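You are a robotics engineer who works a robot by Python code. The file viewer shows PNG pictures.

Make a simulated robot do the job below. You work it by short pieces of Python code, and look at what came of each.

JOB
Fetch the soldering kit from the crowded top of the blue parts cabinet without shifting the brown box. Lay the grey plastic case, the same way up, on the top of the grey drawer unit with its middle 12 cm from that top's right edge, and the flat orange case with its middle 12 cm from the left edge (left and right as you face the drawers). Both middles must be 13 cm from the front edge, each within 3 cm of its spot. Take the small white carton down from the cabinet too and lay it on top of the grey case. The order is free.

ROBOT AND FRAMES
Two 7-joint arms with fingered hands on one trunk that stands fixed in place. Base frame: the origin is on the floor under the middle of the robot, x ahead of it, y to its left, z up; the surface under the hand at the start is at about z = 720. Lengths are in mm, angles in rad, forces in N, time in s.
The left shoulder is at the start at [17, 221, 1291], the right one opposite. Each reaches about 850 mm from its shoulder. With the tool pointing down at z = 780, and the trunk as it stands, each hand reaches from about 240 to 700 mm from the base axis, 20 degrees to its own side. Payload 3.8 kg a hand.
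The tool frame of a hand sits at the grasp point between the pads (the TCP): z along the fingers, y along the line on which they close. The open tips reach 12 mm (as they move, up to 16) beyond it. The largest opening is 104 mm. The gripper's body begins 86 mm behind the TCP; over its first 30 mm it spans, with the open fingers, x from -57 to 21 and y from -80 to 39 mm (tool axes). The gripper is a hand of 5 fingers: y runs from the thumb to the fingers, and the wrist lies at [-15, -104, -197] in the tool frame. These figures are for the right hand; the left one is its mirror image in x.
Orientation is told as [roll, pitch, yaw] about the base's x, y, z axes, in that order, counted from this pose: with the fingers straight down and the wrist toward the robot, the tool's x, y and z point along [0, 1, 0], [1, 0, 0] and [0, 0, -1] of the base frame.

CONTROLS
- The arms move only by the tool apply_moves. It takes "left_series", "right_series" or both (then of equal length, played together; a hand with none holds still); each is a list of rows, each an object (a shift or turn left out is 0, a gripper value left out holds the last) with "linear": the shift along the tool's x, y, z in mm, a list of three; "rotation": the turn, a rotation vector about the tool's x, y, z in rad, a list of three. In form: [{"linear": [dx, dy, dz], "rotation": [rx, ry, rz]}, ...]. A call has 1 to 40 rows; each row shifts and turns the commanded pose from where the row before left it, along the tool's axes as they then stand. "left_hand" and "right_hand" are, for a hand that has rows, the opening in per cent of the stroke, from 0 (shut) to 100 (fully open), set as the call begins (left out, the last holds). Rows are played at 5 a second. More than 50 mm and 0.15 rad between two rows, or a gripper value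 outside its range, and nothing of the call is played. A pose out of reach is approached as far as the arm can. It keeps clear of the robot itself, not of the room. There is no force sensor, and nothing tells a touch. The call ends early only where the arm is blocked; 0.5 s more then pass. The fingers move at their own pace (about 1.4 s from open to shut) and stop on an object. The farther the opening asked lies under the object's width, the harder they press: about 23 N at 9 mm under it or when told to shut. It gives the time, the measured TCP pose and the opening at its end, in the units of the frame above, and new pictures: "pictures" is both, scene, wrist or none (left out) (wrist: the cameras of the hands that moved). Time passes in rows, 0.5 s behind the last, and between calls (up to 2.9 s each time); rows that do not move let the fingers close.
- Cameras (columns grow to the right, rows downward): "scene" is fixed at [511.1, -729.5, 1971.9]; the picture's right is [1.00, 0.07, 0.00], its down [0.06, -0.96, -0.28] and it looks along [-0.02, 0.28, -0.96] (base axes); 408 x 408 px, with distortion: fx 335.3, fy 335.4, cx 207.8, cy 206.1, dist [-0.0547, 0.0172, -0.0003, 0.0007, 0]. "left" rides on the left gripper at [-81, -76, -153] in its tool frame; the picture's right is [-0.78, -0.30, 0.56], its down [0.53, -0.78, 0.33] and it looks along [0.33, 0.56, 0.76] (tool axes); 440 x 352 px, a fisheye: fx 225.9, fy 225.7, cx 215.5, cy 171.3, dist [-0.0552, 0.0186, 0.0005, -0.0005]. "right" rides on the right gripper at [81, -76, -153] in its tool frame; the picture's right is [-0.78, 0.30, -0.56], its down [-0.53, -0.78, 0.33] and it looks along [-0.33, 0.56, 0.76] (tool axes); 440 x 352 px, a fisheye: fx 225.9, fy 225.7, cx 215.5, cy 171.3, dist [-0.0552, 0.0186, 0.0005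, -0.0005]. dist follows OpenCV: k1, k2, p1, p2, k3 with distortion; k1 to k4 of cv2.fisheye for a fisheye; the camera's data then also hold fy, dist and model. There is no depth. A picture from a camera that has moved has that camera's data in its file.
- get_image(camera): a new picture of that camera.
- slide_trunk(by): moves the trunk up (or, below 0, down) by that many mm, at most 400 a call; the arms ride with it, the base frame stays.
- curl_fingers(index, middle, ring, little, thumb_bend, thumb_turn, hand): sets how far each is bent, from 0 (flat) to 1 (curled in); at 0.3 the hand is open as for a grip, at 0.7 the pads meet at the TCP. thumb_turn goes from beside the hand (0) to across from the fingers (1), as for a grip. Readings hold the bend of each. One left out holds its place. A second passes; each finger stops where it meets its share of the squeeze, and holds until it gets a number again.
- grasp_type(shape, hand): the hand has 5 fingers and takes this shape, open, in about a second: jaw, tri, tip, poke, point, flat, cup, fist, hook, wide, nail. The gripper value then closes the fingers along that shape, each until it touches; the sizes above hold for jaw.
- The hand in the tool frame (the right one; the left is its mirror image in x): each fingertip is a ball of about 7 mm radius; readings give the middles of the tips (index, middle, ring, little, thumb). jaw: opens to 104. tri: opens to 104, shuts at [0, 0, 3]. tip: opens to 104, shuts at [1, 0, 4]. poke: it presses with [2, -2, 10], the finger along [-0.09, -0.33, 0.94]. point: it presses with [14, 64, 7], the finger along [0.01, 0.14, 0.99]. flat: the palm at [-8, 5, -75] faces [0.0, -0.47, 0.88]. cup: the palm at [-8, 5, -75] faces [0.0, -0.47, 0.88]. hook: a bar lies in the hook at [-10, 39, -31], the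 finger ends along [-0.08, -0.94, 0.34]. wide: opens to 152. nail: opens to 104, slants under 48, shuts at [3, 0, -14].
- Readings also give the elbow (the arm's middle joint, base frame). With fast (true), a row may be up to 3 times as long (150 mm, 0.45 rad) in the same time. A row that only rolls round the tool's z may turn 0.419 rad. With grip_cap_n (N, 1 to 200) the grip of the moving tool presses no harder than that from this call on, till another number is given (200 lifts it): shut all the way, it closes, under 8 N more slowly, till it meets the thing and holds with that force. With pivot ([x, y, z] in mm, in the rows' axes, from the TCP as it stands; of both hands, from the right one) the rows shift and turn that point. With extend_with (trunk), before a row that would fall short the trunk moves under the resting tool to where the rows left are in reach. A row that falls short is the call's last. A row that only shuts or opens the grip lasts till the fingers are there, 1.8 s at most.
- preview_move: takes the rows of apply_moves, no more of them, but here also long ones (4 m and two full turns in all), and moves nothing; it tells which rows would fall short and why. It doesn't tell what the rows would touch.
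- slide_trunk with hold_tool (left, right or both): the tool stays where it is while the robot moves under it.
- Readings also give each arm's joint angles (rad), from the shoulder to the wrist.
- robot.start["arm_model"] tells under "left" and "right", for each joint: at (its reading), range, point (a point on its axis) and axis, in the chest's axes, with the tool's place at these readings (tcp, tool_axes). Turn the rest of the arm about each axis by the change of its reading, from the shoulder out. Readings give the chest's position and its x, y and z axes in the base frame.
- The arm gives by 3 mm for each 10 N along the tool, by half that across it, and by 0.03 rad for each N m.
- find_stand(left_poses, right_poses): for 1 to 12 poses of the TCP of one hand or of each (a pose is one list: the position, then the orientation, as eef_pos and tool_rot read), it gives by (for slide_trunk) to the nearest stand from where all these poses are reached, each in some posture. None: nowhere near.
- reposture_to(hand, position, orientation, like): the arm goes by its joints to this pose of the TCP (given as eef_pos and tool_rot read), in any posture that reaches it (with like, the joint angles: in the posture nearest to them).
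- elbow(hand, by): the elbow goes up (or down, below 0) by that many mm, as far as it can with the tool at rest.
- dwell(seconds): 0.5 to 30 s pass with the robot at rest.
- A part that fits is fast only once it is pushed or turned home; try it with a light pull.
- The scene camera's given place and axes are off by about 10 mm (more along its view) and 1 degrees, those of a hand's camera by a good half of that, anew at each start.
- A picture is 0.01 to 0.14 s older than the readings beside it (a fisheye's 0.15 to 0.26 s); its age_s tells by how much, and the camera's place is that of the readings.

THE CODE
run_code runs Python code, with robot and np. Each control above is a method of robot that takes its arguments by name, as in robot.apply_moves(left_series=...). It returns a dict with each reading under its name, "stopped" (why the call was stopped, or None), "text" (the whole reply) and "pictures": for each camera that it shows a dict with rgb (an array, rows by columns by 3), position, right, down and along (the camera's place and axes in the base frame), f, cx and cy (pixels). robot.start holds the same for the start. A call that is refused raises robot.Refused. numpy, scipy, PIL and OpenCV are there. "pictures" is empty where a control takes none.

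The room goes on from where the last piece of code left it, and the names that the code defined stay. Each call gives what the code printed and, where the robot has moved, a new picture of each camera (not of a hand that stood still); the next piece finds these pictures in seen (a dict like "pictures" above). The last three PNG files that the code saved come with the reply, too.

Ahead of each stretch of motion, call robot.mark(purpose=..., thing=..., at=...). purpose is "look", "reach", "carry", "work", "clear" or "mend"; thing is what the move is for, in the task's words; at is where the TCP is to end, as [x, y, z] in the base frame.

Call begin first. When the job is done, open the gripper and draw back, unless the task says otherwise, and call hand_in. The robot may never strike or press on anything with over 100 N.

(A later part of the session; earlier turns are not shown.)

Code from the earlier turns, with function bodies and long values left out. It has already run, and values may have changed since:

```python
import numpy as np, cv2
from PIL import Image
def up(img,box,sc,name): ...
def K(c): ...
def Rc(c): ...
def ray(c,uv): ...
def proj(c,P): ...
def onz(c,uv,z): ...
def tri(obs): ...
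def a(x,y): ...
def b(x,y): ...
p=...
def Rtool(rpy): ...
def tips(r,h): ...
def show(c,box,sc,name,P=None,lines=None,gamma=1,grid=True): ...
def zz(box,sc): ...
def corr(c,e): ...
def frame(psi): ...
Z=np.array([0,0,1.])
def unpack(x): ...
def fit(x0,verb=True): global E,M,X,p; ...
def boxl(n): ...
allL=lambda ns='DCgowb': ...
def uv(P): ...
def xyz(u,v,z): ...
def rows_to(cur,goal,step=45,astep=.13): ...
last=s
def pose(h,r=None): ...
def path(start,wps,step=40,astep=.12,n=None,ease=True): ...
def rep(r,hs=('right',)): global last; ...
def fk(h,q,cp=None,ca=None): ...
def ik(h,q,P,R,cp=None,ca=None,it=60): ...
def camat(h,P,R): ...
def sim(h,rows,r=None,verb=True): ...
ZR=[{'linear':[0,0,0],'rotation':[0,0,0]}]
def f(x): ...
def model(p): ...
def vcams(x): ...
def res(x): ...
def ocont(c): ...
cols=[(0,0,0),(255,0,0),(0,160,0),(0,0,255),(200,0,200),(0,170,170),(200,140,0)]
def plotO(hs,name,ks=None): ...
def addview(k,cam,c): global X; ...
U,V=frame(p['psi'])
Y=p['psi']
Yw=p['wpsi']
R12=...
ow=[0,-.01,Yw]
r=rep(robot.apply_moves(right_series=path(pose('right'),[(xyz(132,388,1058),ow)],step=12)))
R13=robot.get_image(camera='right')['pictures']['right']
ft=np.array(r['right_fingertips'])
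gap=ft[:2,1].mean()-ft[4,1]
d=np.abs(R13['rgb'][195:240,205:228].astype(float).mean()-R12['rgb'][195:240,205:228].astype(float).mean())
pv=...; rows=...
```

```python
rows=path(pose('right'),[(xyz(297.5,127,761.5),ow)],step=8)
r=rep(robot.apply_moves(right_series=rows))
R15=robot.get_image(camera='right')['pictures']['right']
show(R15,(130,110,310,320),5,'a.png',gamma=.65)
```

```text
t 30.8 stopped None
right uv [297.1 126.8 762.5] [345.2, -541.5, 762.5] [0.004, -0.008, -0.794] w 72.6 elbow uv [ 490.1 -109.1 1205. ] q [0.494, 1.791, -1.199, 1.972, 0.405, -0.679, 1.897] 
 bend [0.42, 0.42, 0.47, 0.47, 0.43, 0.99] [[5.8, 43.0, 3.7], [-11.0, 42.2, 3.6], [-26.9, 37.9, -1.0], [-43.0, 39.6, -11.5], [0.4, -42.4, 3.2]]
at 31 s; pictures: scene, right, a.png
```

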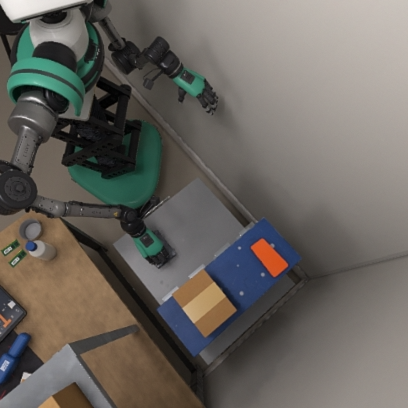

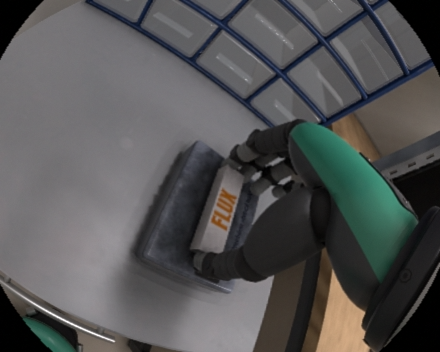

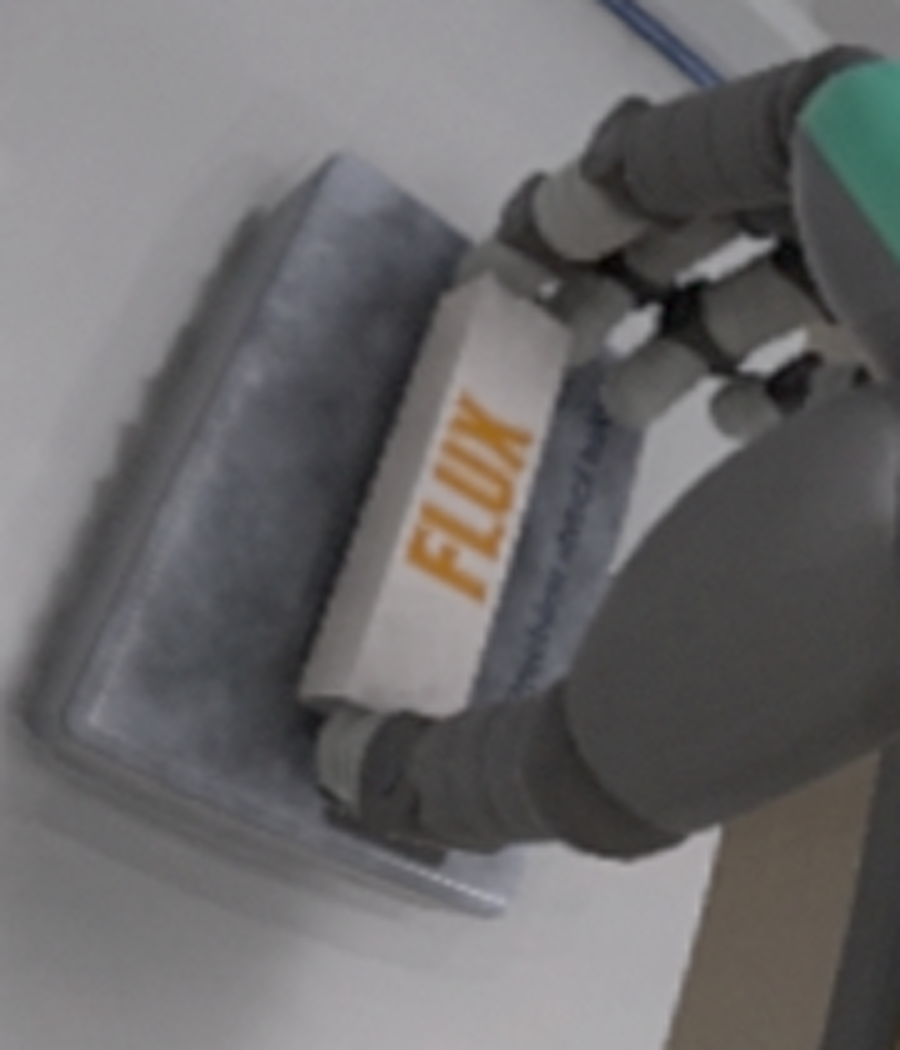

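```python
robot.mark(purpose='clear',thing='small white carton',at=list(map(float,xyz(292,127,815))))
r16=rep(robot.apply_moves(right_series=ZR,right_hand=68))
R16=robot.get_image(camera='right')['pictures']['right']
show(R16,(130,110,310,320),5,'a.png',gamma=.65)
Yo=Y-.02
up_=[(xyz(293,127,815),[0,0,Y]),(xyz(150,170,1000),[0,0,Y]),(xyz(120,225,1066),[0,0,Y])]
for v_ in (396,400,403,406,409):
  for pit in (-.015,-.04):
    rows=path(pose('right'),up_+[(xyz(79,v_,1028),[0,pit,Yo])],step=46)
    t=robot.preview_move(right_series=rows)['text'].split('\n')[0]
    print(v_,pit,t[:230])
```

```text
t 32.2 stopped None
right uv [297.1 126.8 762.8] [345.2, -541.5, 762.8] [0.005, -0.011, -0.796] w 97.9 elbow uv [ 490.1 -109.1 1205. ] q [0.496, 1.791, -1.199, 1.972, 0.405, -0.681, 1.899] 
 bend [0.3, 0.3, 0.3, 0.32, 0.34, 0.98] [[6.2, 58.0, 3.2], [-10.5, 58.5, 4.0], [-28.4, 59.0, 1.0], [-43.2, 55.9, -17.8], [-0.1, -58.9, 2.9]]
396 -0.015 right hand would fall short: row 15 (row 15: the arm is stretched; short by 10.0 mm and 0.0 rad; the last pose is in reach with the trunk moved by -50.0 mm; with extend_with the robot looks for a place from which the rows are in r
396 -0.04 right hand would fall short: row 15 (row 15: the arm is stretched; short by 5.0 mm and 0.0 rad; the last pose is in reach with the trunk moved by -50.0 mm; with extend_with the robot looks for a place from which the rows are in re
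400 -0.015 right hand would fall short: row 15 (row 15: the arm is stretched; short by 14.0 mm and 0.0 rad; the last pose is in reach with the trunk moved by -100.0 mm; with extend_with the robot looks for a place from which the rows are in 
400 -0.04 right hand would fall short: row 15 (row 15: the arm is stretched; short by 10.0 mm and 0.0 rad; the last pose is in reach with the trunk moved by -50.0 mm; with extend_with the robot looks for a place from which the rows are in r
403 -0.015 right hand would fall short: row 15 (row 15: the arm is stretched; short by 19.0 mm and 0.0 rad; no clear posture reaches the last pose from here; it does with the tool turned by [0.0, -0.524, 0.0] rad about the base axes; with ex
403 -0.04 right hand would fall short: row 15 (row 15: the arm is stretched; short by 13.0 mm and 0.0 rad; the last pose is in reach with the trunk moved by -100.0 mm; with extend_with the robot looks for a place from which the rows are in 
406 -0.015 right hand would fall short: row 15 (row 15: the arm is stretched; short by 22.0 mm and 0.0 rad; no clear posture reaches the last pose from here; it does with the tool turned by [0.0, -0.524, 0.0] rad about the base axes; with ex
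406 -0.04 right hand would fall short: row 15 (row 15: the arm is stretched; short by 16.0 mm and 0.0 rad; the last pose is in reach with the trunk moved by -100.0 mm; with extend_with the robot looks for a place from which the rows are in 
409 -0.015 right hand would fall short: row 15 (row 15: the arm is stretched; short by 25.0 mm and 0.0 rad; no clear posture reaches the last pose from here; it does with the tool turned by [0.0, -0.524, 0.0] rad about the base axes; with ex
409 -0.04 right hand would fall short: row 15 (row 15: the arm is stretched; short by 20.0 mm and 0.0 rad; no clear posture reaches the last pose from here; it does with the tool turned by [0.0, -0.524, 0.017] rad about the base axes; with
at 32 s; pictures: scene, right, a.png
```

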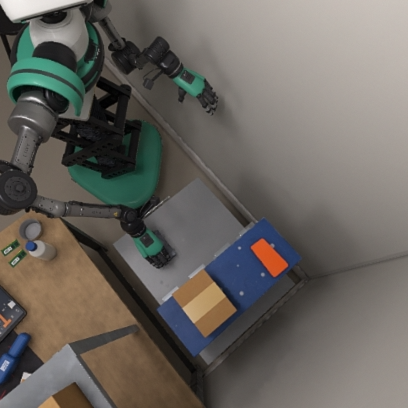

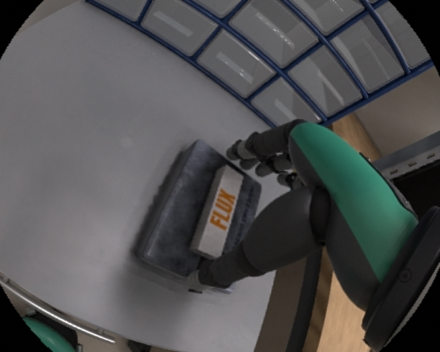

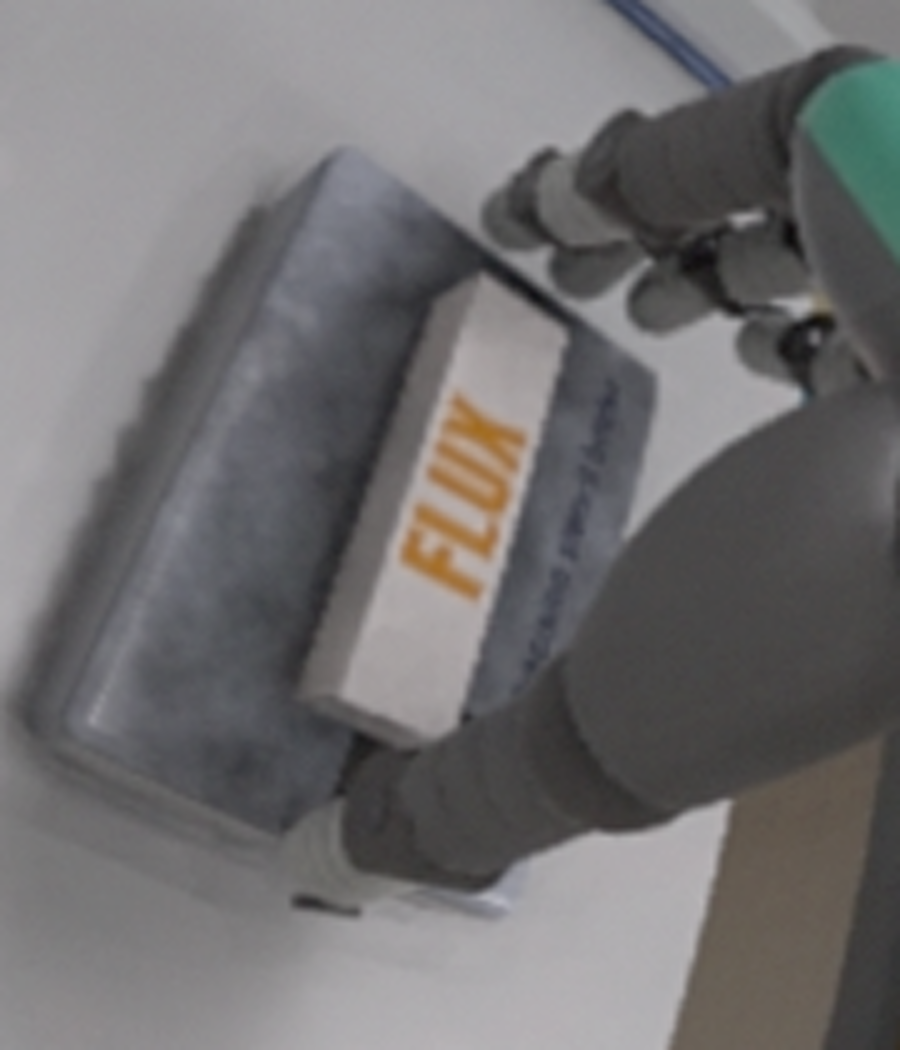

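```python
Yo=Y-.035
robot.mark(purpose='reach',thing='flat orange case',at=list(map(float,xyz(79,398,1026))))
rows=path(pose('right'),[(xyz(293,127,815),[0,0,Y]),(xyz(160,170,995),[0,0,Y]),(xyz(118,228,1064),[0,0,Y]),(xyz(80,374,1062),[0,-.03,Yo])],step=42)
q,_,_=sim('right',rows)
pv=robot.preview_move(right_series=rows);print(pv['text'])
if pv['text'].startswith('every'):
    r17=rep(robot.apply_moves(right_series=rows,right_hand=80))
    if r17['stopped'] is None:
        r18=rep(robot.slide_trunk(by=-90,hold_tool='right'),('right','left'));print(r18['chest position'],r18['chest axes'])
        for v_ in (398,400,402,404,406):
            for pit in (0,-.015,-.03):
                t=robot.preview_move(right_series=path(pose('right'),[(xyz(79,v_,1026),[0,pit,Yo])],step=20))['text'].split('\n')[0]
                print(v_,pit,t[:200])
```

```text
[296.1 126.8 786. ] [0.5, 1.85, -1.17, 2.02, 0.48, -0.68, 1.85] 0.0 elbow [ 492.8 -115.1 1220.9] wrist [311.   21.  982.4]
[291.2 127.1 824.8] [0.51, 1.95, -1.1, 2.09, 0.62, -0.68, 1.75] 0.0 elbow [ 494.6 -126.5 1247.1] wrist [ 306.1   22.7 1021.9]
[275.9 128.9 859.9] [0.52, 2.0, -1.01, 2.13, 0.76, -0.73, 1.66] 0.0 elbow [ 494.2 -133.5 1262.4] wrist [ 290.9   24.4 1057. ]
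[251.1 132.9 893.1] [0.53, 2.0, -0.89, 2.15, 0.89, -0.82, 1.57] 0.0 elbow [ 492.7 -133.6 1265.8] wrist [ 266.    28.4 1090.2]
[221.3 139.7 924.8] [0.53, 1.95, -0.74, 2.13, 1.0, -0.95, 1.48] 0.0 elbow [ 490.1 -125.8 1256.4] wrist [ 236.3   35.3 1121.9]
[191.5 150.1 955.4] [0.52, 1.84, -0.57, 2.08, 1.06, -1.11, 1.39] 0.0 elbow [ 485.  -110.7 1233. ] wrist [ 206.5   45.6 1152.6]
[166.3 164.5 985.5] [0.5, 1.65, -0.37, 2.0, 1.03, -1.32, 1.27] 0.0 elbow [ 473.9  -90.8 1188.1] wrist [ 181.3   60.  1182.7]
[ 147.9  183.8 1018.8] [0.65, 1.36, -0.27, 1.89, 0.88, -1.59, 1.07] 0.0 elbow [ 440.6  -69.1 1119.4] wrist [ 162.9   79.3 1216. ]
[ 130.8  207.8 1053.1] [0.91, 1.18, -0.35, 1.74, 0.77, -1.72, 0.93] 0.0 elbow [ 395.5  -49.3 1099.2] wrist [ 145.8  103.4 1250.3]
[ 113.9  235.  1064. ] [1.06, 1.06, -0.43, 1.59, 0.68, -1.73, 0.84] 0.0 elbow [ 360.2  -37.2 1097.1] wrist [ 128.7  130.1 1261. ]
[ 100.2  268.  1063.9] [1.17, 0.97, -0.49, 1.41, 0.6, -1.68, 0.77] 0.0 elbow [ 329.5  -29.5 1100.3] wrist [ 113.9  161.4 1260. ]
[  90.3  307.5 1063.6] [1.3, 0.87, -0.54, 1.17, 0.53, -1.59, 0.69] 0.0 elbow [ 296.   -23.5 1111.8] wrist [ 102.9  199.2 1258.8]
[  82.8  352.4 1062.6] [1.47, 0.74, -0.6, 0.82, 0.45, -1.44, 0.58] 0.0 elbow [ 253.2  -20.8 1138.7] wrist [  94.5  242.4 1257. ]
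[  80.  374. 1062.] [1.59, 0.65, -0.63, 0.56, 0.41, -1.33, 0.52] 0.0 elbow [ 224.6  -23.8 1165.3] wrist [  91.1  263.2 1256. ]
every row is in reach
right fingertips at the last pose, as now bent (base frame): [[719.0, -598.0, 1059.0], [707.0, -611.0, 1058.0], [695.0, -622.0, 1062.0], [681.0, -630.0, 1081.0], [634.0, -517.0, 1056.0]]
t 36.1 stopped None
right uv [  77.3  373.5 1060. ] [675.1, -560.2, 1060.0] [-0.011, -0.027, -0.814] w 122.6 elbow uv [ 216.3  -26.2 1170.4] q [1.6, 0.627, -0.621, 0.52, 0.386, -1.311, 0.503] 
 bend [0.26, 0.25, 0.24, 0.18, 0.0, 0.98] [[6.3, 67.0, -3.3], [-10.9, 68.8, -1.1], [-27.6, 68.2, -5.6], [-43.1, 66.7, -24.9], [0.3, -68.5, -4.6]]
t 38.0 stopped the arm was blocked; the commanded pose is now the measured one
right uv [  76.1  374.5 1066.2] [676.7, -560.1, 1066.2] [-0.004, -0.034, -0.809] w 122.6 elbow uv [ 215.4   -9.5 1120.9] q [1.792, 0.668, -0.628, 0.616, 0.393, -1.473, 0.461] 
 bend [0.26, 0.25, 0.24, 0.18, 0.0, 0.98] [[6.3, 67.0, -3.3], [-10.9, 68.8, -1.1], [-27.6, 68.2, -5.6], [-43.1, 66.7, -24.9], [0.3, -68.5, -4.6]]
left uv [ -94.6 -122.6  895.5] [445.5, -88.1, 895.5] [-0.01, -0.168, -0.37] w 103.4 elbow uv [-172.5 -480.2  861.4] q [0.801, 0.066, -0.901, 2.124, 0.073, -1.747, 0.651] 
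 bend [0.3, 0.3, 0.3, 0.3, 0.3, 0.97] [[-6.0, 58.3, 3.0], [10.5, 58.4, 4.5], [28.4, 60.3, -0.6], [43.5, 57.2, -18.8], [-0.3, -59.1, 1.8]]
[29.6, -2.3, 1101.5] [[0.9792, 0.0, -0.2028], [0.0001, 1.0, 0.0009], [0.2028, -0.0009, 0.9792]]
398 0 right hand would fall short: row 4 (row 4: the arm is stretched; short by 8.0 mm and 0.0 rad; the last pose is in reach with the trunk moved by -50.0 mm; with extend_with the robot looks for a place f
398 -0.015 every row is in reach
398 -0.03 every row is in reach
400 0 right hand would fall short: row 3, 4 (row 3: the arm is stretched; short by 4.0 mm and 0.0 rad; no clear posture reaches the last pose from here; it does with the tool turned by [-0.192, -0.175, 0.0]
400 -0.015 right hand would fall short: row 4 (row 4: the arm is stretched; short by 5.0 mm and 0.0 rad; the last pose is in reach with the trunk moved by -50.0 mm; with extend_with the robot looks for a place f
400 -0.03 every row is in reach
402 0 right hand would fall short: row 3, 4 (row 3: the arm is stretched; short by 7.0 mm and 0.0 rad; no clear posture reaches the last pose from here; it does with the tool turned by [-0.017, -0.524, 0.0]
402 -0.015 right hand would fall short: row 4 (row 4: the arm is stretched; short by 8.0 mm and 0.0 rad; the last pose is in reach with the trunk moved by -50.0 mm; with extend_with the robot looks for a place f
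402 -0.03 every row is in reach
404 0 right hand would fall short: row 3, 4 (row 3: the arm is stretched; short by 10.0 mm and 0.0 rad; no clear posture reaches the last pose from here; it does with the tool turned by [-0.017, -0.524, 0.0
404 -0.015 right hand would fall short: row 3, 4 (row 3: the arm is stretched; short by 5.0 mm and 0.0 rad; no clear posture reaches the last pose from here; it does with the tool turned by [-0.192, -0.175, 0.0]
404 -0.03 right hand would fall short: row 4 (row 4: the arm is stretched; short by 7.0 mm and 0.0 rad; the last pose is in reach with the trunk moved by -50.0 mm; with extend_with the robot looks for a place f
406 0 right hand would fall short: row 3, 4 (row 3: the arm is stretched; short by 14.0 mm and 0.017 rad; no clear posture reaches the last pose from here; it does with the tool turned by [-0.017, -0.524, 0
406 -0.015 right hand would fall short: row 3, 4 (row 3: the arm is stretched; short by 7.0 mm and 0.0 rad; no clear posture reaches the last pose from here; it does with the tool turned by [-0.017, -0.524, 0.0]
406 -0.03 right hand would fall short: row 3, 4 (row 3: the arm is stretched; short by 3.0 mm and 0.0 rad; the last pose is in reach with the trunk moved by -50.0 mm; with extend_with the robot looks for a plac
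at 38 s; pictures: scene, right, left
```

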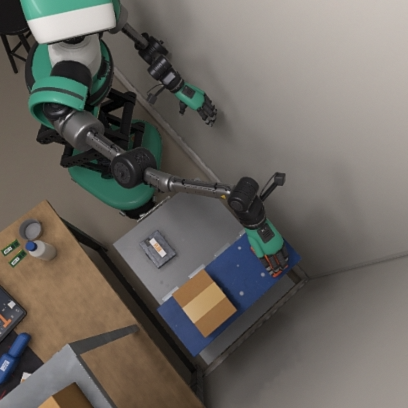

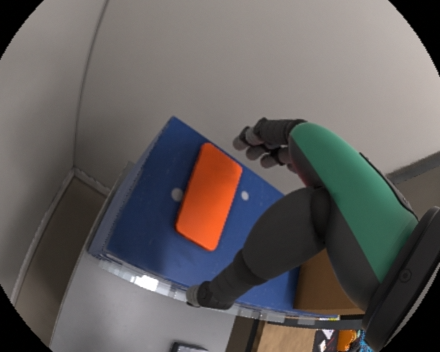

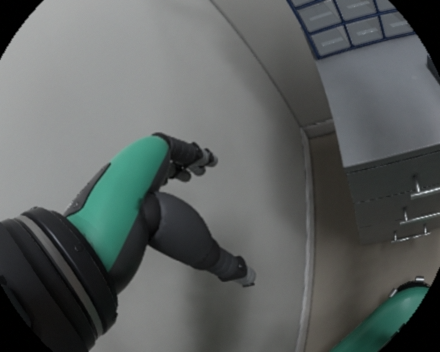

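```python
robot.mark(purpose='mend',thing='left elbow off the wall',at=last['left_eef_pos'])
r19=rep(robot.elbow(hand='left',by=-38),('left','right'))
print(r19['chest position'],r19['chest axes'])
R19=robot.get_image(camera='right')['pictures']['right']
for v_ in (396,398,400,402,404):
    for pit in (0,-.015,-.03):
        t=robot.preview_move(right_series=path(pose('right'),[(xyz(79,v_,1025),[0,pit,Yo])],step=20))['text'].split('\n')[0]
        print(v_,pit,t[:110])
c=corr(R19,E['right']);T=tips(last,'right');print([uv(t) for t in T])
show(c,(130,100,310,320),4.5,'a.png',gamma=.75,P=np.r_[T,[M['s1'],M['s2'],M['CBL']]])
P=np.array([uv(onz(c,q_,p['cz']+8)) for q_ in ocont(c)]);print(P.min(0),P.max(0))
```

```text
t 38.9 stopped None
left uv [ -95.  -122.1  895.8] [446.1, -88.2, 895.8] [-0.013, -0.165, -0.37] w 103.4 elbow uv [-101.8 -476.7  839.5] q [0.604, -0.11, -0.785, 2.122, -0.129, -1.738, 0.412] 
 bend [0.3, 0.3, 0.3, 0.3, 0.3, 0.97] [[-6.0, 58.3, 3.0], [10.5, 58.4, 4.5], [28.4, 60.3, -0.6], [43.5, 57.2, -18.8], [-0.3, -59.1, 1.8]]
right uv [  76.   373.9 1066.1] [676.3, -559.6, 1066.1] [-0.004, -0.034, -0.809] w 122.6 elbow uv [ 217.2   -8.7 1123.9] q [1.792, 0.667, -0.628, 0.613, 0.393, -1.471, 0.461] 
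 bend [0.26, 0.25, 0.24, 0.18, 0.0, 0.98] [[6.3, 67.0, -3.3], [-10.9, 68.8, -1.1], [-27.6, 68.2, -5.6], [-43.1, 66.7, -24.9], [0.3, -68.5, -4.6]]
[29.2, -1.2, 1101.9] [[0.9794, 0.0001, -0.202], [0.0, 1.0, 0.0004], [0.202, -0.0004, 0.9794]]
396 0 right hand would fall short: row 4 (row 4: the arm is stretched; short by 4.0 mm and 0.0 rad; the last pose is
396 -0.015 every row is in reach
396 -0.03 every row is in reach
398 0 right hand would fall short: row 4 (row 4: the arm is stretched; short by 8.0 mm and 0.0 rad; the last pose is
398 -0.015 every row is in reach
398 -0.03 every row is in reach
400 0 right hand would fall short: row 3, 4 (row 3: the arm is stretched; short by 6.0 mm and 0.0 rad; no clear post
400 -0.015 right hand would fall short: row 4 (row 4: the arm is stretched; short by 6.0 mm and 0.0 rad; the last pose is
400 -0.03 every row is in reach
402 0 right hand would fall short: row 3, 4 (row 3: the arm is stretched; short by 8.0 mm and 0.0 rad; no clear post
402 -0.015 right hand would fall short: row 3, 4 (row 3: the arm is stretched; short by 4.0 mm and 0.0 rad; the last pose
402 -0.03 every row is in reach
404 0 right hand would fall short: row 3, 4 (row 3: the arm is stretched; short by 10.0 mm and 0.0 rad; no clear pos
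404 -0.015 right hand would fall short: row 3, 4 (row 3: the arm is stretched; short by 7.0 mm and 0.0 rad; no clear post
404 -0.03 right hand would fall short: row 4 (row 4: the arm is stretched; short by 8.0 mm and 0.0 rad; the last pose is
[array([  71.3,  440.9, 1071.7]), array([  88.6,  442.3, 1069.6]), array([ 105.2,  441.2, 1074.1]), array([ 120.6,  438.7, 1093.4]), array([  74. ,  305.3, 1068.4])]
[  54.1  350.4 1025.6] [ 108.6  458.2 1025.6]
at 39 s; pictures: scene, a.png
```

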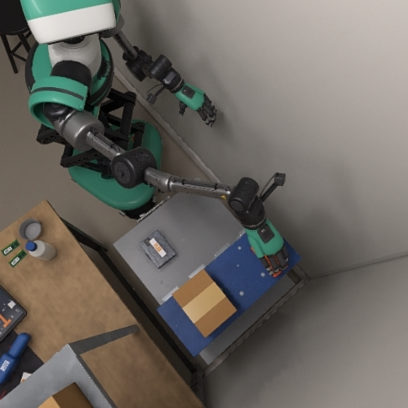

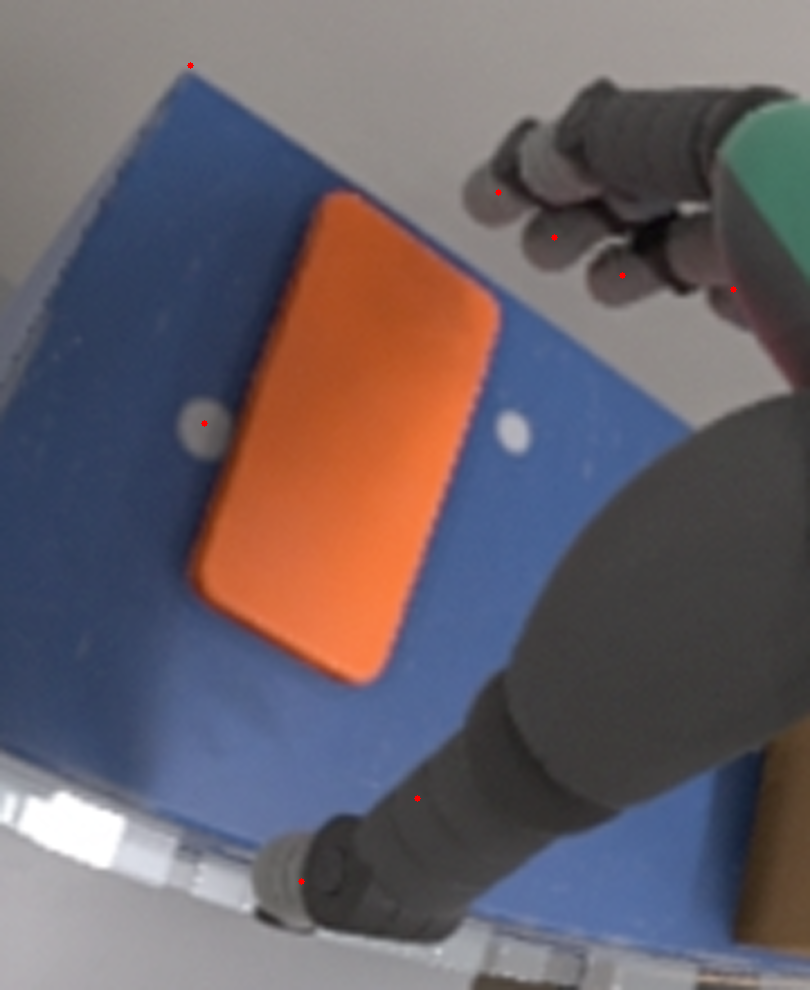

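```python
robot.mark(purpose='reach',thing='flat orange case',at=list(map(float,xyz(79,397,1027))))
rows=path(pose('right'),[(xyz(78.5,398,1045),[0,-.03,Yo]),(xyz(79,401,1023),[0,-.03,Yo])],step=13)
pv=robot.preview_move(right_series=rows);print(pv['text'])
if pv['text'].startswith('every'):
    r20=rep(robot.apply_moves(right_series=rows))
    R20=robot.get_image(camera='right')['pictures']['right']
    c=corr(R20,E['right']);T=tips(last,'right');print([uv(t) for t in T])
    show(c,(140,100,310,320),5,'a.png',gamma=.7,P=np.r_[T,[M['s2'],M['CBL']]])
    print(uv(onz(c,(0,0),1018)))
```

```text
right hand would fall short: row 4 (row 4: the arm is stretched; short by 10.0 mm and 0.0 rad; another posture of the arm reaches the last pose; with extend_with the robot looks for a place from which the rows are in reach)
right fingertips at the last pose, as now bent (base frame): [[742.0, -625.0, 1027.0], [730.0, -637.0, 1025.0], [718.0, -649.0, 1029.0], [705.0, -657.0, 1049.0], [646.0, -530.0, 1024.0]]
at 39 s; pictures: scene
```

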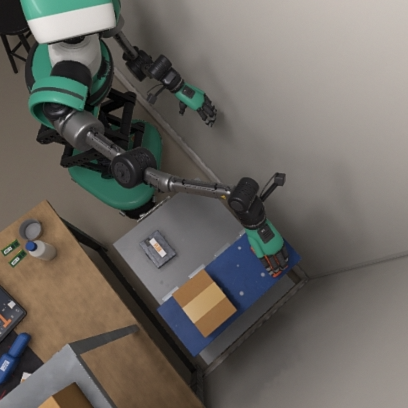

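```python
rows=path(pose('right'),[(xyz(78.5,397,1046),[0,-.052,Yo]),(xyz(79,400.5,1032),[0,-.045,Yo]),(xyz(79,400,1023.3),[0,-.03,Yo])],step=11)
pv=robot.preview_move(right_series=rows);print(pv['text'])
if pv['text'].startswith('every'):
    r20=rep(robot.apply_moves(right_series=rows))
    R20=robot.get_image(camera='right')['pictures']['right']
    c=corr(R20,E['right']);T=tips(last,'right');print([uv(t) for t in T])
    show(c,(140,100,310,320),5,'a.png',gamma=.7,P=np.r_[T,[M['s2'],M['CBL']]])
```

```text
every row is in reach
right fingertips at the last pose, as now bent (base frame): [[742.0, -624.0, 1028.0], [730.0, -637.0, 1026.0], [717.0, -648.0, 1030.0], [705.0, -656.0, 1050.0], [645.0, -530.0, 1025.0]]
t 40.4 stopped None
right uv [  78.7  398.9 1025.3] [692.1, -579.2, 1025.3] [-0.005, -0.03, -0.817] w 122.6 elbow uv [ 191.2  -13.7 1141.1] q [1.862, 0.578, -0.642, 0.295, 0.36, -1.264, 0.408] 
 bend [0.26, 0.25, 0.24, 0.18, 0.0, 0.99] [[6.3, 67.0, -3.3], [-10.9, 68.8, -1.1], [-27.6, 68.2, -5.6], [-43.1, 66.7, -24.9], [-0.8, -67.9, -3.8]]
[array([  74.6,  466. , 1030.6]), array([  91.8,  467.3, 1028.5]), array([ 108.5,  466. , 1033.1]), array([ 123.8,  463.4, 1052.4]), array([  77.3,  331. , 1027.1])]
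at 40 s; pictures: scene, right, a.png
```

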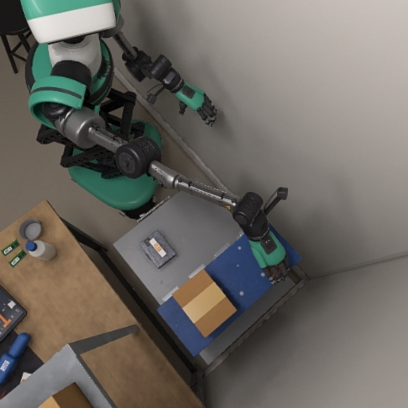

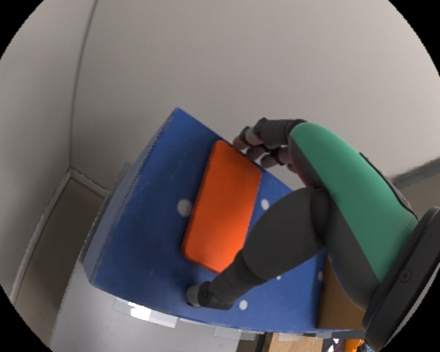

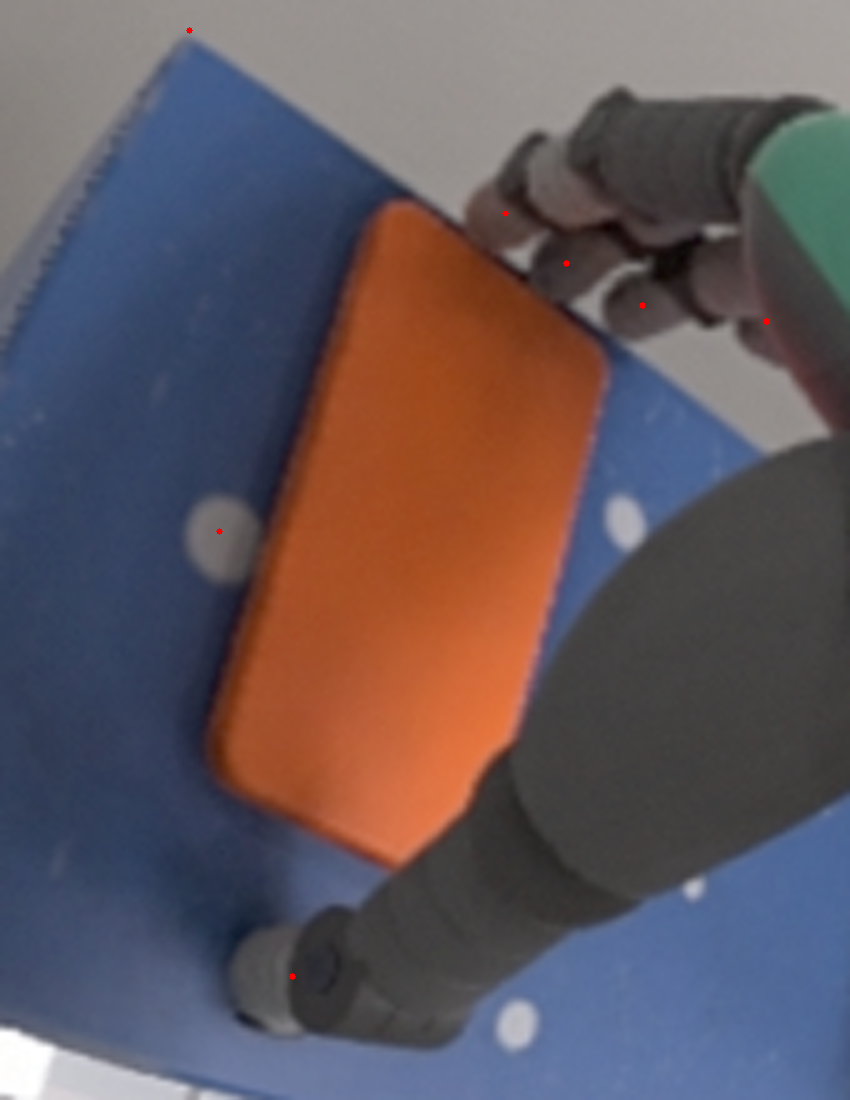

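```python
P_,R_=pose('right')
rows=path((P_,R_),[(P_-5*V+4.3*Z,[-.003,-.013,Yo])],n=2,ease=False)+ZR*3
r21=rep(robot.apply_moves(right_series=rows,right_hand=59,grip_cap_n=12))
R21=robot.get_image(camera='right')['pictures']['right']
c=corr(R21,E['right']);T=tips(last,'right');print([uv(t) for t in T])
show(c,(140,100,310,320),5,'a.png',gamma=.7,P=np.r_[T,[M['s2'],M['CBL']]])
```

```text
t 41.9 stopped None
right uv [  79.4  394.3 1030.6] [688.3, -576.4, 1030.6] [-0.002, -0.017, -0.824] w 100.5 elbow uv [ 190.5  -13.7 1141.7] q [1.871, 0.576, -0.641, 0.3, 0.358, -1.292, 0.414] 
 bend [0.31, 0.31, 0.34, 0.37, 0.32, 0.98] [[6.0, 57.5, 3.4], [-10.6, 57.9, 4.9], [-27.1, 54.9, -0.5], [-42.6, 51.3, -16.6], [-0.7, -59.2, 2.2]]
[array([  75.7,  452. , 1028.2]), array([  92.3,  451.8, 1026.7]), array([ 108.6,  448. , 1032.1]), array([ 123.9,  443.6, 1048.2]), array([  77.8,  335.1, 1027.4])]
at 42 s; pictures: scene, right, a.png
```

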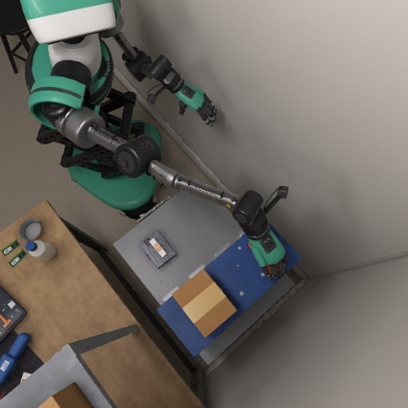

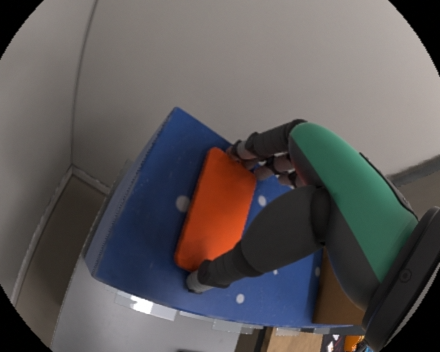

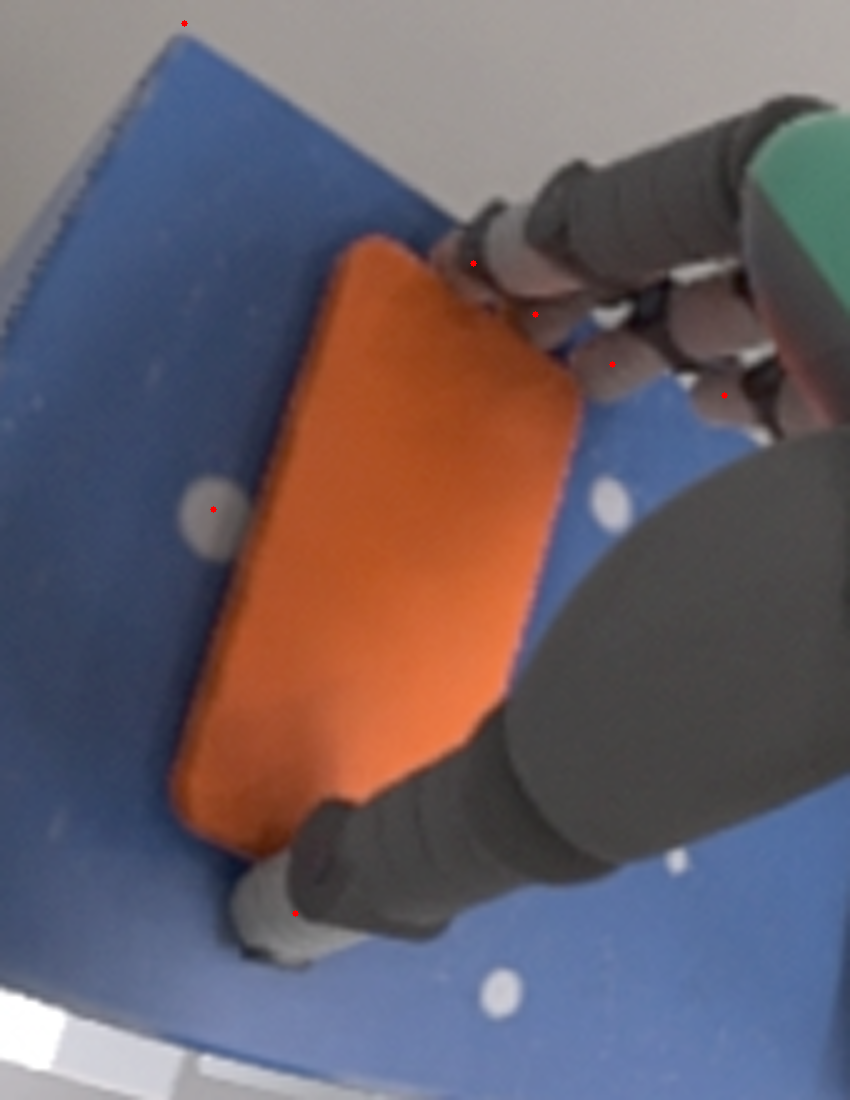

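```python
robot.mark(purpose='carry',thing='flat orange case',at=list(map(float,xyz(118,130,731))))
oo=[-.002,-.015,Yo]
rows=path(pose('right'),[(xyz(80,391,1040),oo),(xyz(80,384,1054),oo)],step=7)
pv=robot.preview_move(right_series=rows);print(pv['text'])
if pv['text'].startswith('every'):
    r22=rep(robot.apply_moves(right_series=rows))
    R22=robot.get_image(camera='right')['pictures']['right']
    show(R22,(140,100,310,320),5,'a.png',gamma=.7)
```

```text
every row is in reach
right fingertips at the last pose, as now bent (base frame): [[724.0, -607.0, 1048.0], [712.0, -619.0, 1047.0], [698.0, -628.0, 1051.0], [684.0, -636.0, 1068.0], [639.0, -527.0, 1048.0]]
t 43.7 stopped None
right uv [  80.2  384.6 1051.4] [680.9, -570.1, 1051.4] [0.004, -0.011, -0.816] w 90.0 elbow uv [ 202.5  -12.  1134.9] q [1.836, 0.625, -0.621, 0.456, 0.372, -1.395, 0.426] 
 bend [0.35, 0.38, 0.36, 0.35, 0.37, 0.99] [[5.5, 49.9, 5.3], [-11.4, 49.3, 3.6], [-27.4, 52.3, 0.1], [-42.6, 51.3, -16.6], [-0.4, -39.6, 5.2]]
at 44 s; pictures: scene, right, a.png
```

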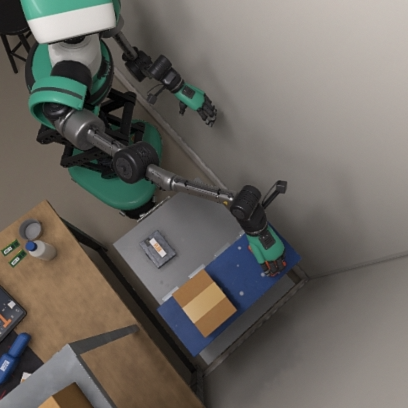

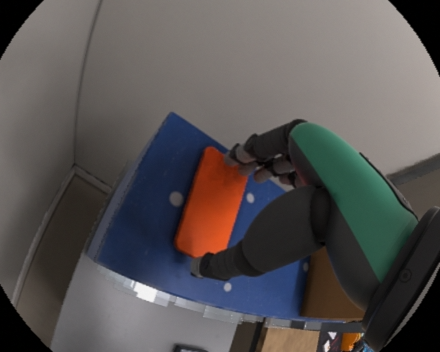

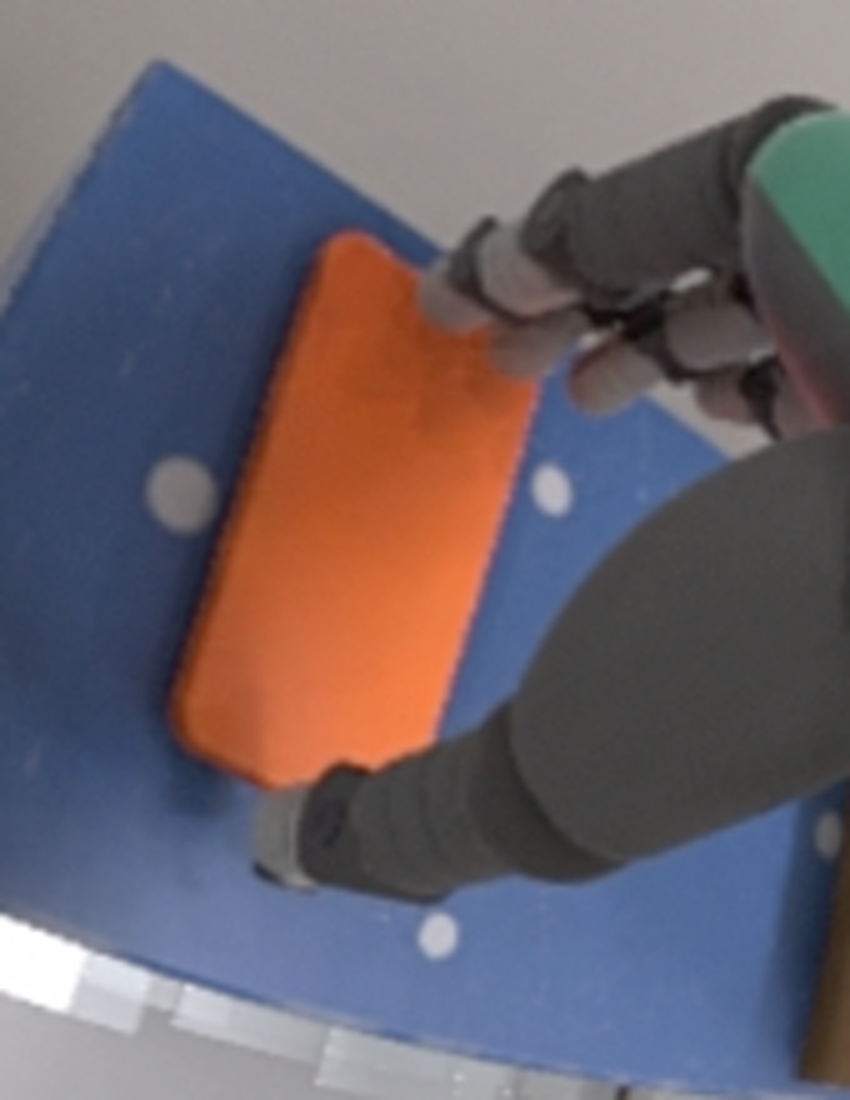

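```python
def outline(c,h=7.5): return np.array([uv(onz(c,q_,1018.5+h)) for q_ in ocont(c)])
ims=np.full((900,600,3),255,np.uint8);f=lambda P:np.c_[(P[:,0]-35)*6,(475-P[:,1])*6].round().astype(np.int32)
for g in range(40,135,10): cv2.line(ims,((g-35)*6,0),((g-35)*6,899),(220,220,220));cv2.putText(ims,str(g),((g-35)*6,890),0,.4,(0,0,0))
for g in range(330,480,10): cv2.line(ims,(0,(475-g)*6),(599,(475-g)*6),(220,220,220));cv2.putText(ims,str(g),(0,(475-g)*6),0,.4,(0,0,0))
for c,co in zip((R19,R20,R21,R22),cols): cv2.polylines(ims,[f(outline(corr(c,E['right'])))],True,co,1,cv2.LINE_AA)
Image.fromarray(ims).save('a.png')
show(R20,(170,130,280,290),7,'b.png',gamma=.7)
show(R21,(165,135,285,300),7,'c.png',gamma=.7)
```

```text
at 44 s; pictures: a.png, b.png, c.png
```

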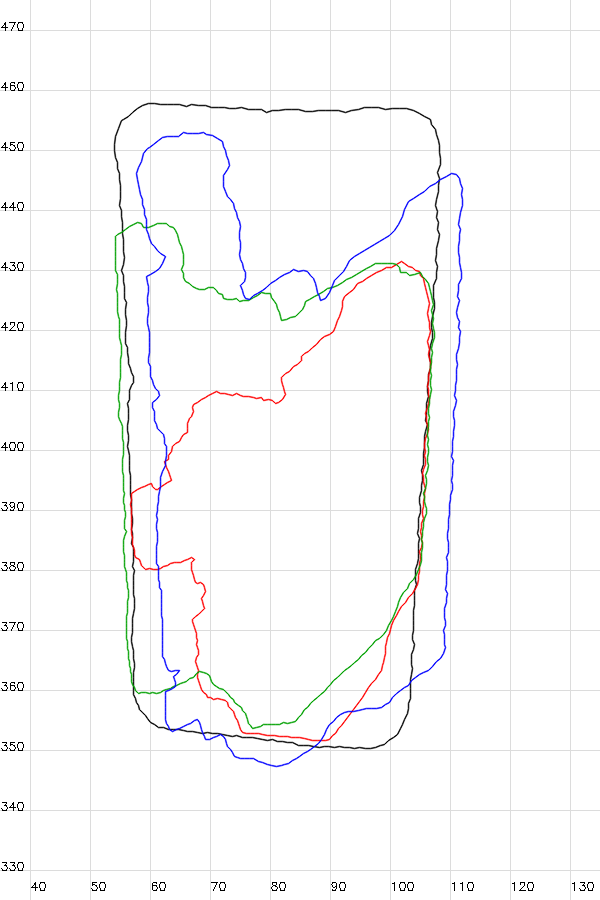

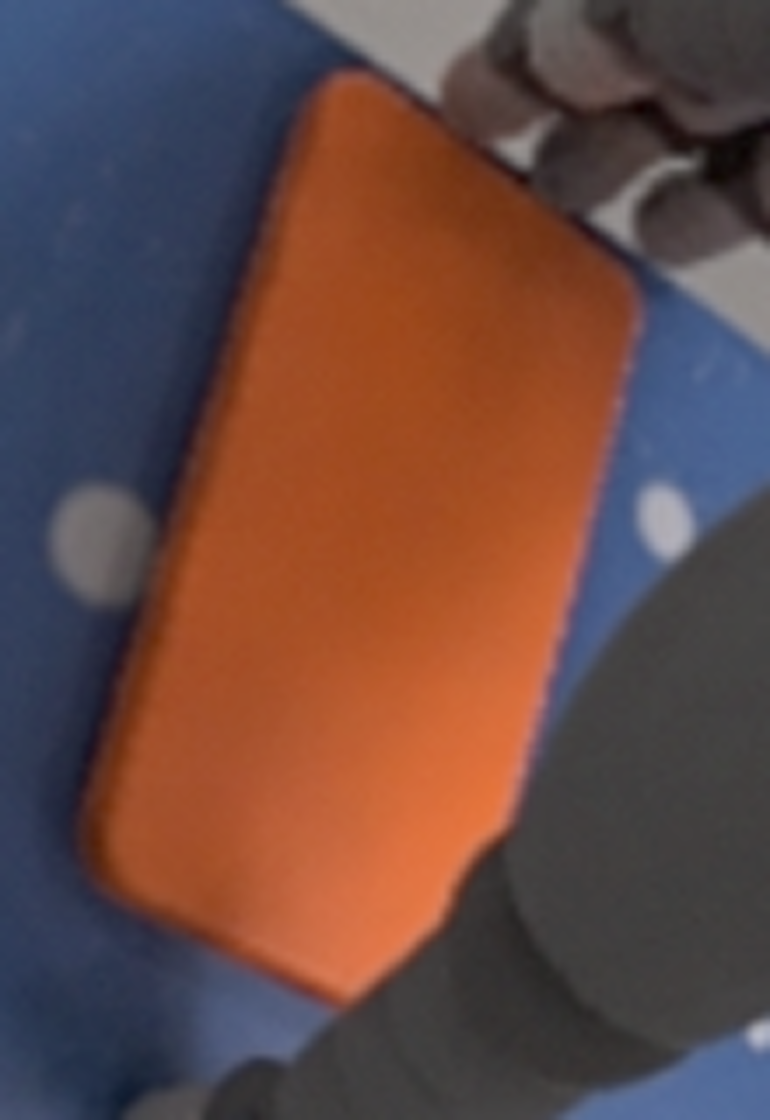

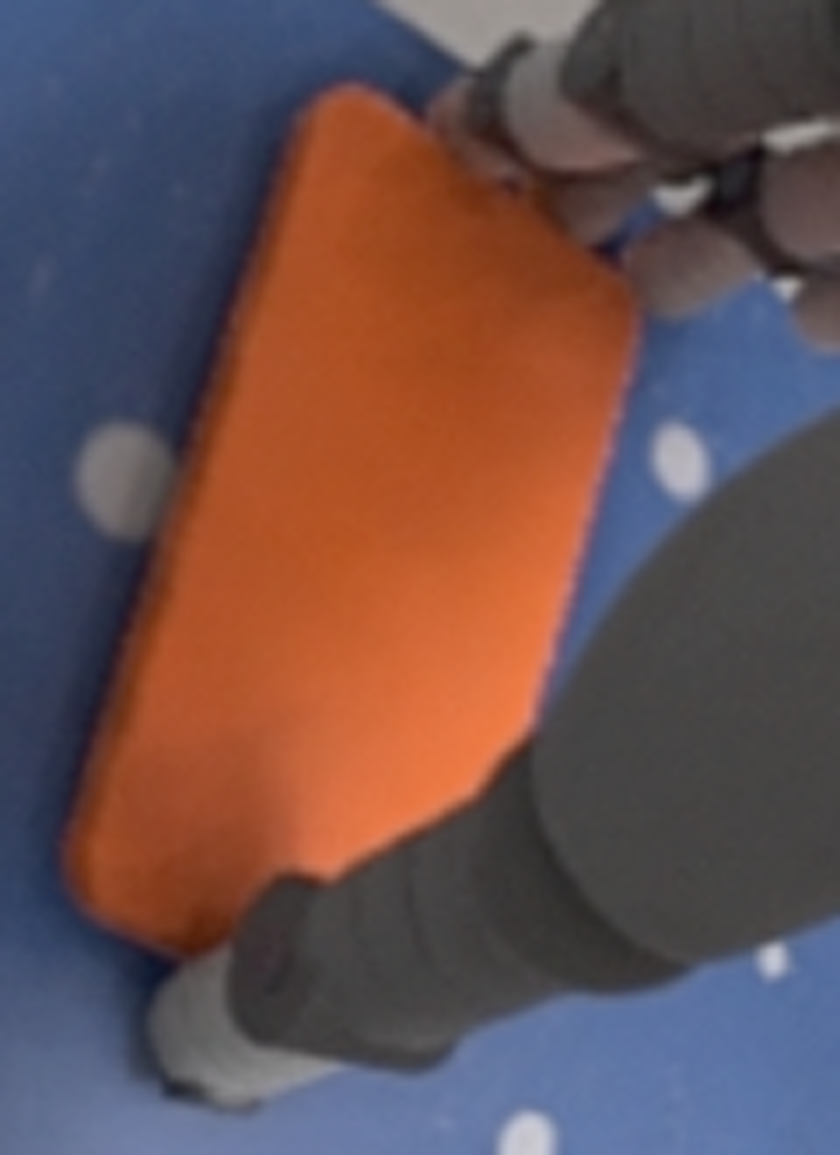

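```python
Yo=Y+.005
robot.mark(purpose='mend',thing='flat orange case',at=list(map(float,xyz(84,396,1029))))
rows=path(pose('right'),[(xyz(83,394,1047),[0,-.035,Yo]),(xyz(84,397,1034),[0,-.028,Yo]),(xyz(84,397,1027),[0,-.02,Yo])],step=9)
corner=[(xyz(34,336,1030),[0,-.016,Y+.785])]
pv=robot.preview_move(right_series=rows);print(pv['text'])
print(robot.preview_move(right_series=rows+path((xyz(84,397,1027),Rtool([0,-.02,Yo])),corner,step=12,astep=.09))['text'])
if pv['text'].startswith('every'):
    r23=rep(robot.apply_moves(right_series=rows,right_hand=79))
    R23=robot.get_image(camera='right')['pictures']['right']
    c=corr(R23,E['right']);T=tips(last,'right');print([uv(t) for t in T])
    show(c,(140,100,310,320),5,'a.png',gamma=.7,P=np.r_[T,[M['s2'],M['CBL']]])
```

```text
every row is in reach
right fingertips at the last pose, as now bent (base frame): [[726.0, -612.0, 1022.0], [713.0, -623.0, 1023.0], [704.0, -636.0, 1027.0], [693.0, -647.0, 1044.0], [659.0, -553.0, 1020.0]]
every row is in reach
right fingertips at the last pose, as now bent (base frame): [[729.0, -496.0, 1024.0], [728.0, -513.0, 1025.0], [731.0, -529.0, 1029.0], [730.0, -545.0, 1047.0], [640.0, -502.0, 1023.0]]
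t 45.2 stopped None
right uv [  83.5  397.9 1027. ] [688.0, -581.9, 1027.0] [-0.005, -0.02, -0.783] w 115.4 elbow uv [ 201.8  -12.8 1130.2] q [1.836, 0.607, -0.614, 0.354, 0.375, -1.295, 0.37] 
 bend [0.25, 0.26, 0.25, 0.22, 0.05, 0.97] [[6.3, 65.6, 0.3], [-10.5, 66.5, -1.6], [-27.0, 68.1, -4.9], [-42.8, 62.8, -23.4], [0.1, -68.1, -3.0]]
[array([  77.1,  463.5, 1028. ]), array([  93.9,  464.4, 1030. ]), array([ 110.4,  466. , 1033.4]), array([ 126.1,  460.3, 1051.9]), array([  83.5,  329.8, 1028.6])]
at 45 s; pictures: scene, right, a.png
```

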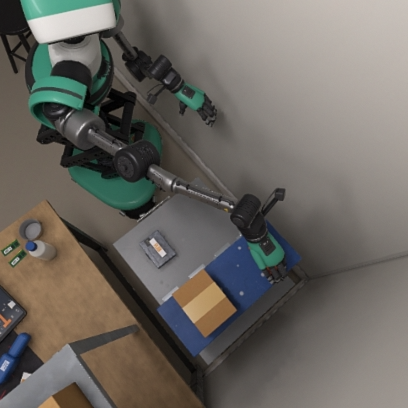

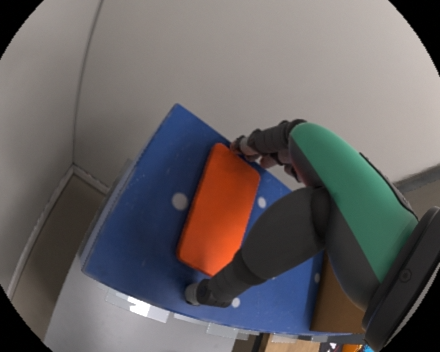

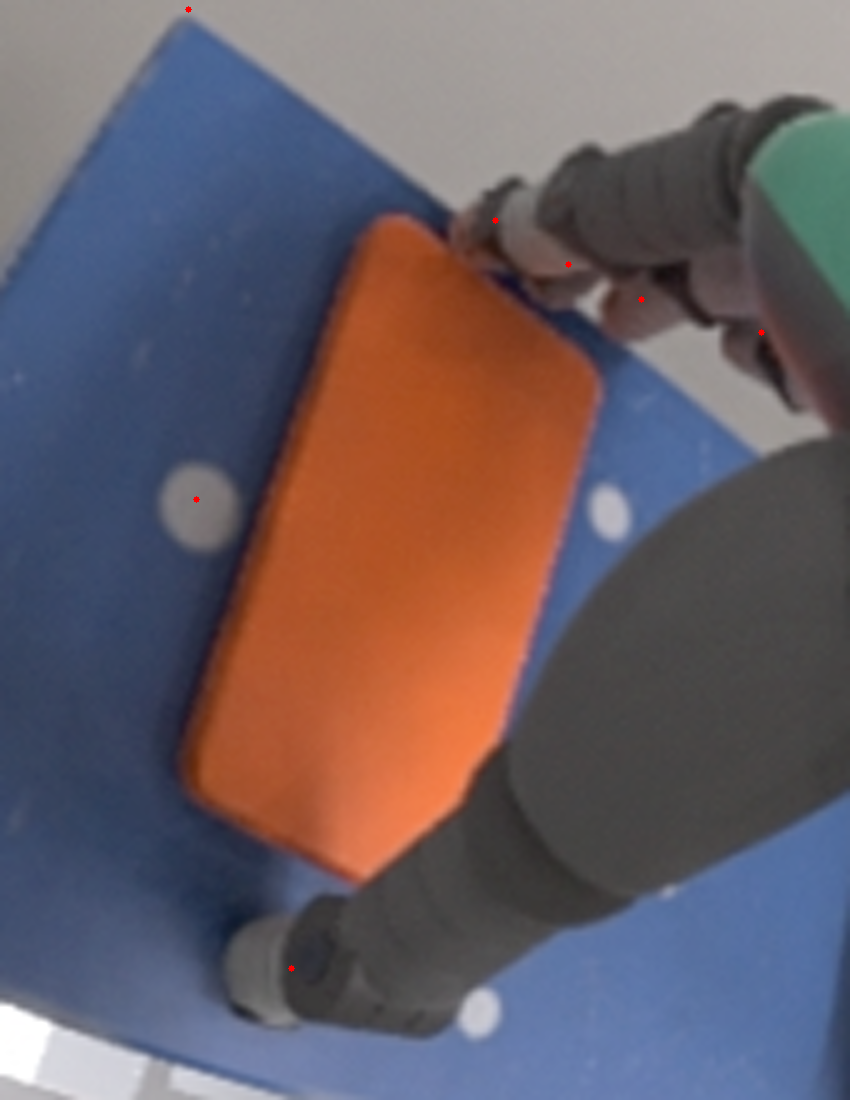

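```python
P_,R_=pose('right')
rows=path((P_,R_),[(P_-2*V+2.0*Z,[-.003,-.015,Yo])],n=2,ease=False)+ZR*2
r24=rep(robot.apply_moves(right_series=rows,right_hand=61,grip_cap_n=8))
R24=robot.get_image(camera='right')['pictures']['right']
c=corr(R24,E['right']);T=tips(last,'right');print([uv(t) for t in T])
show(c,(140,100,310,320),5,'a.png',gamma=.7,P=np.r_[T,[M['s2'],M['CBL']]])
```

```text
t 46.5 stopped None
right uv [  83.7  396.5 1029.4] [686.9, -581.0, 1029.4] [-0.004, -0.015, -0.776] w 99.7 elbow uv [ 199.4  -11.5 1135.1] q [1.841, 0.607, -0.611, 0.353, 0.379, -1.299, 0.356] 
 bend [0.31, 0.3, 0.34, 0.34, 0.34, 0.97] [[6.3, 56.5, 3.0], [-11.2, 59.8, 2.4], [-27.4, 55.1, -0.2], [-43.1, 53.3, -16.8], [0.8, -61.5, 1.2]]
[array([  76.9,  453. , 1027.2]), array([  94.3,  456.5, 1027.9]), array([ 110.6,  451.9, 1030.5]), array([ 126.2,  449.9, 1047.2]), array([  83.4,  335.1, 1027.3])]
at 47 s; pictures: scene, right, a.png
```

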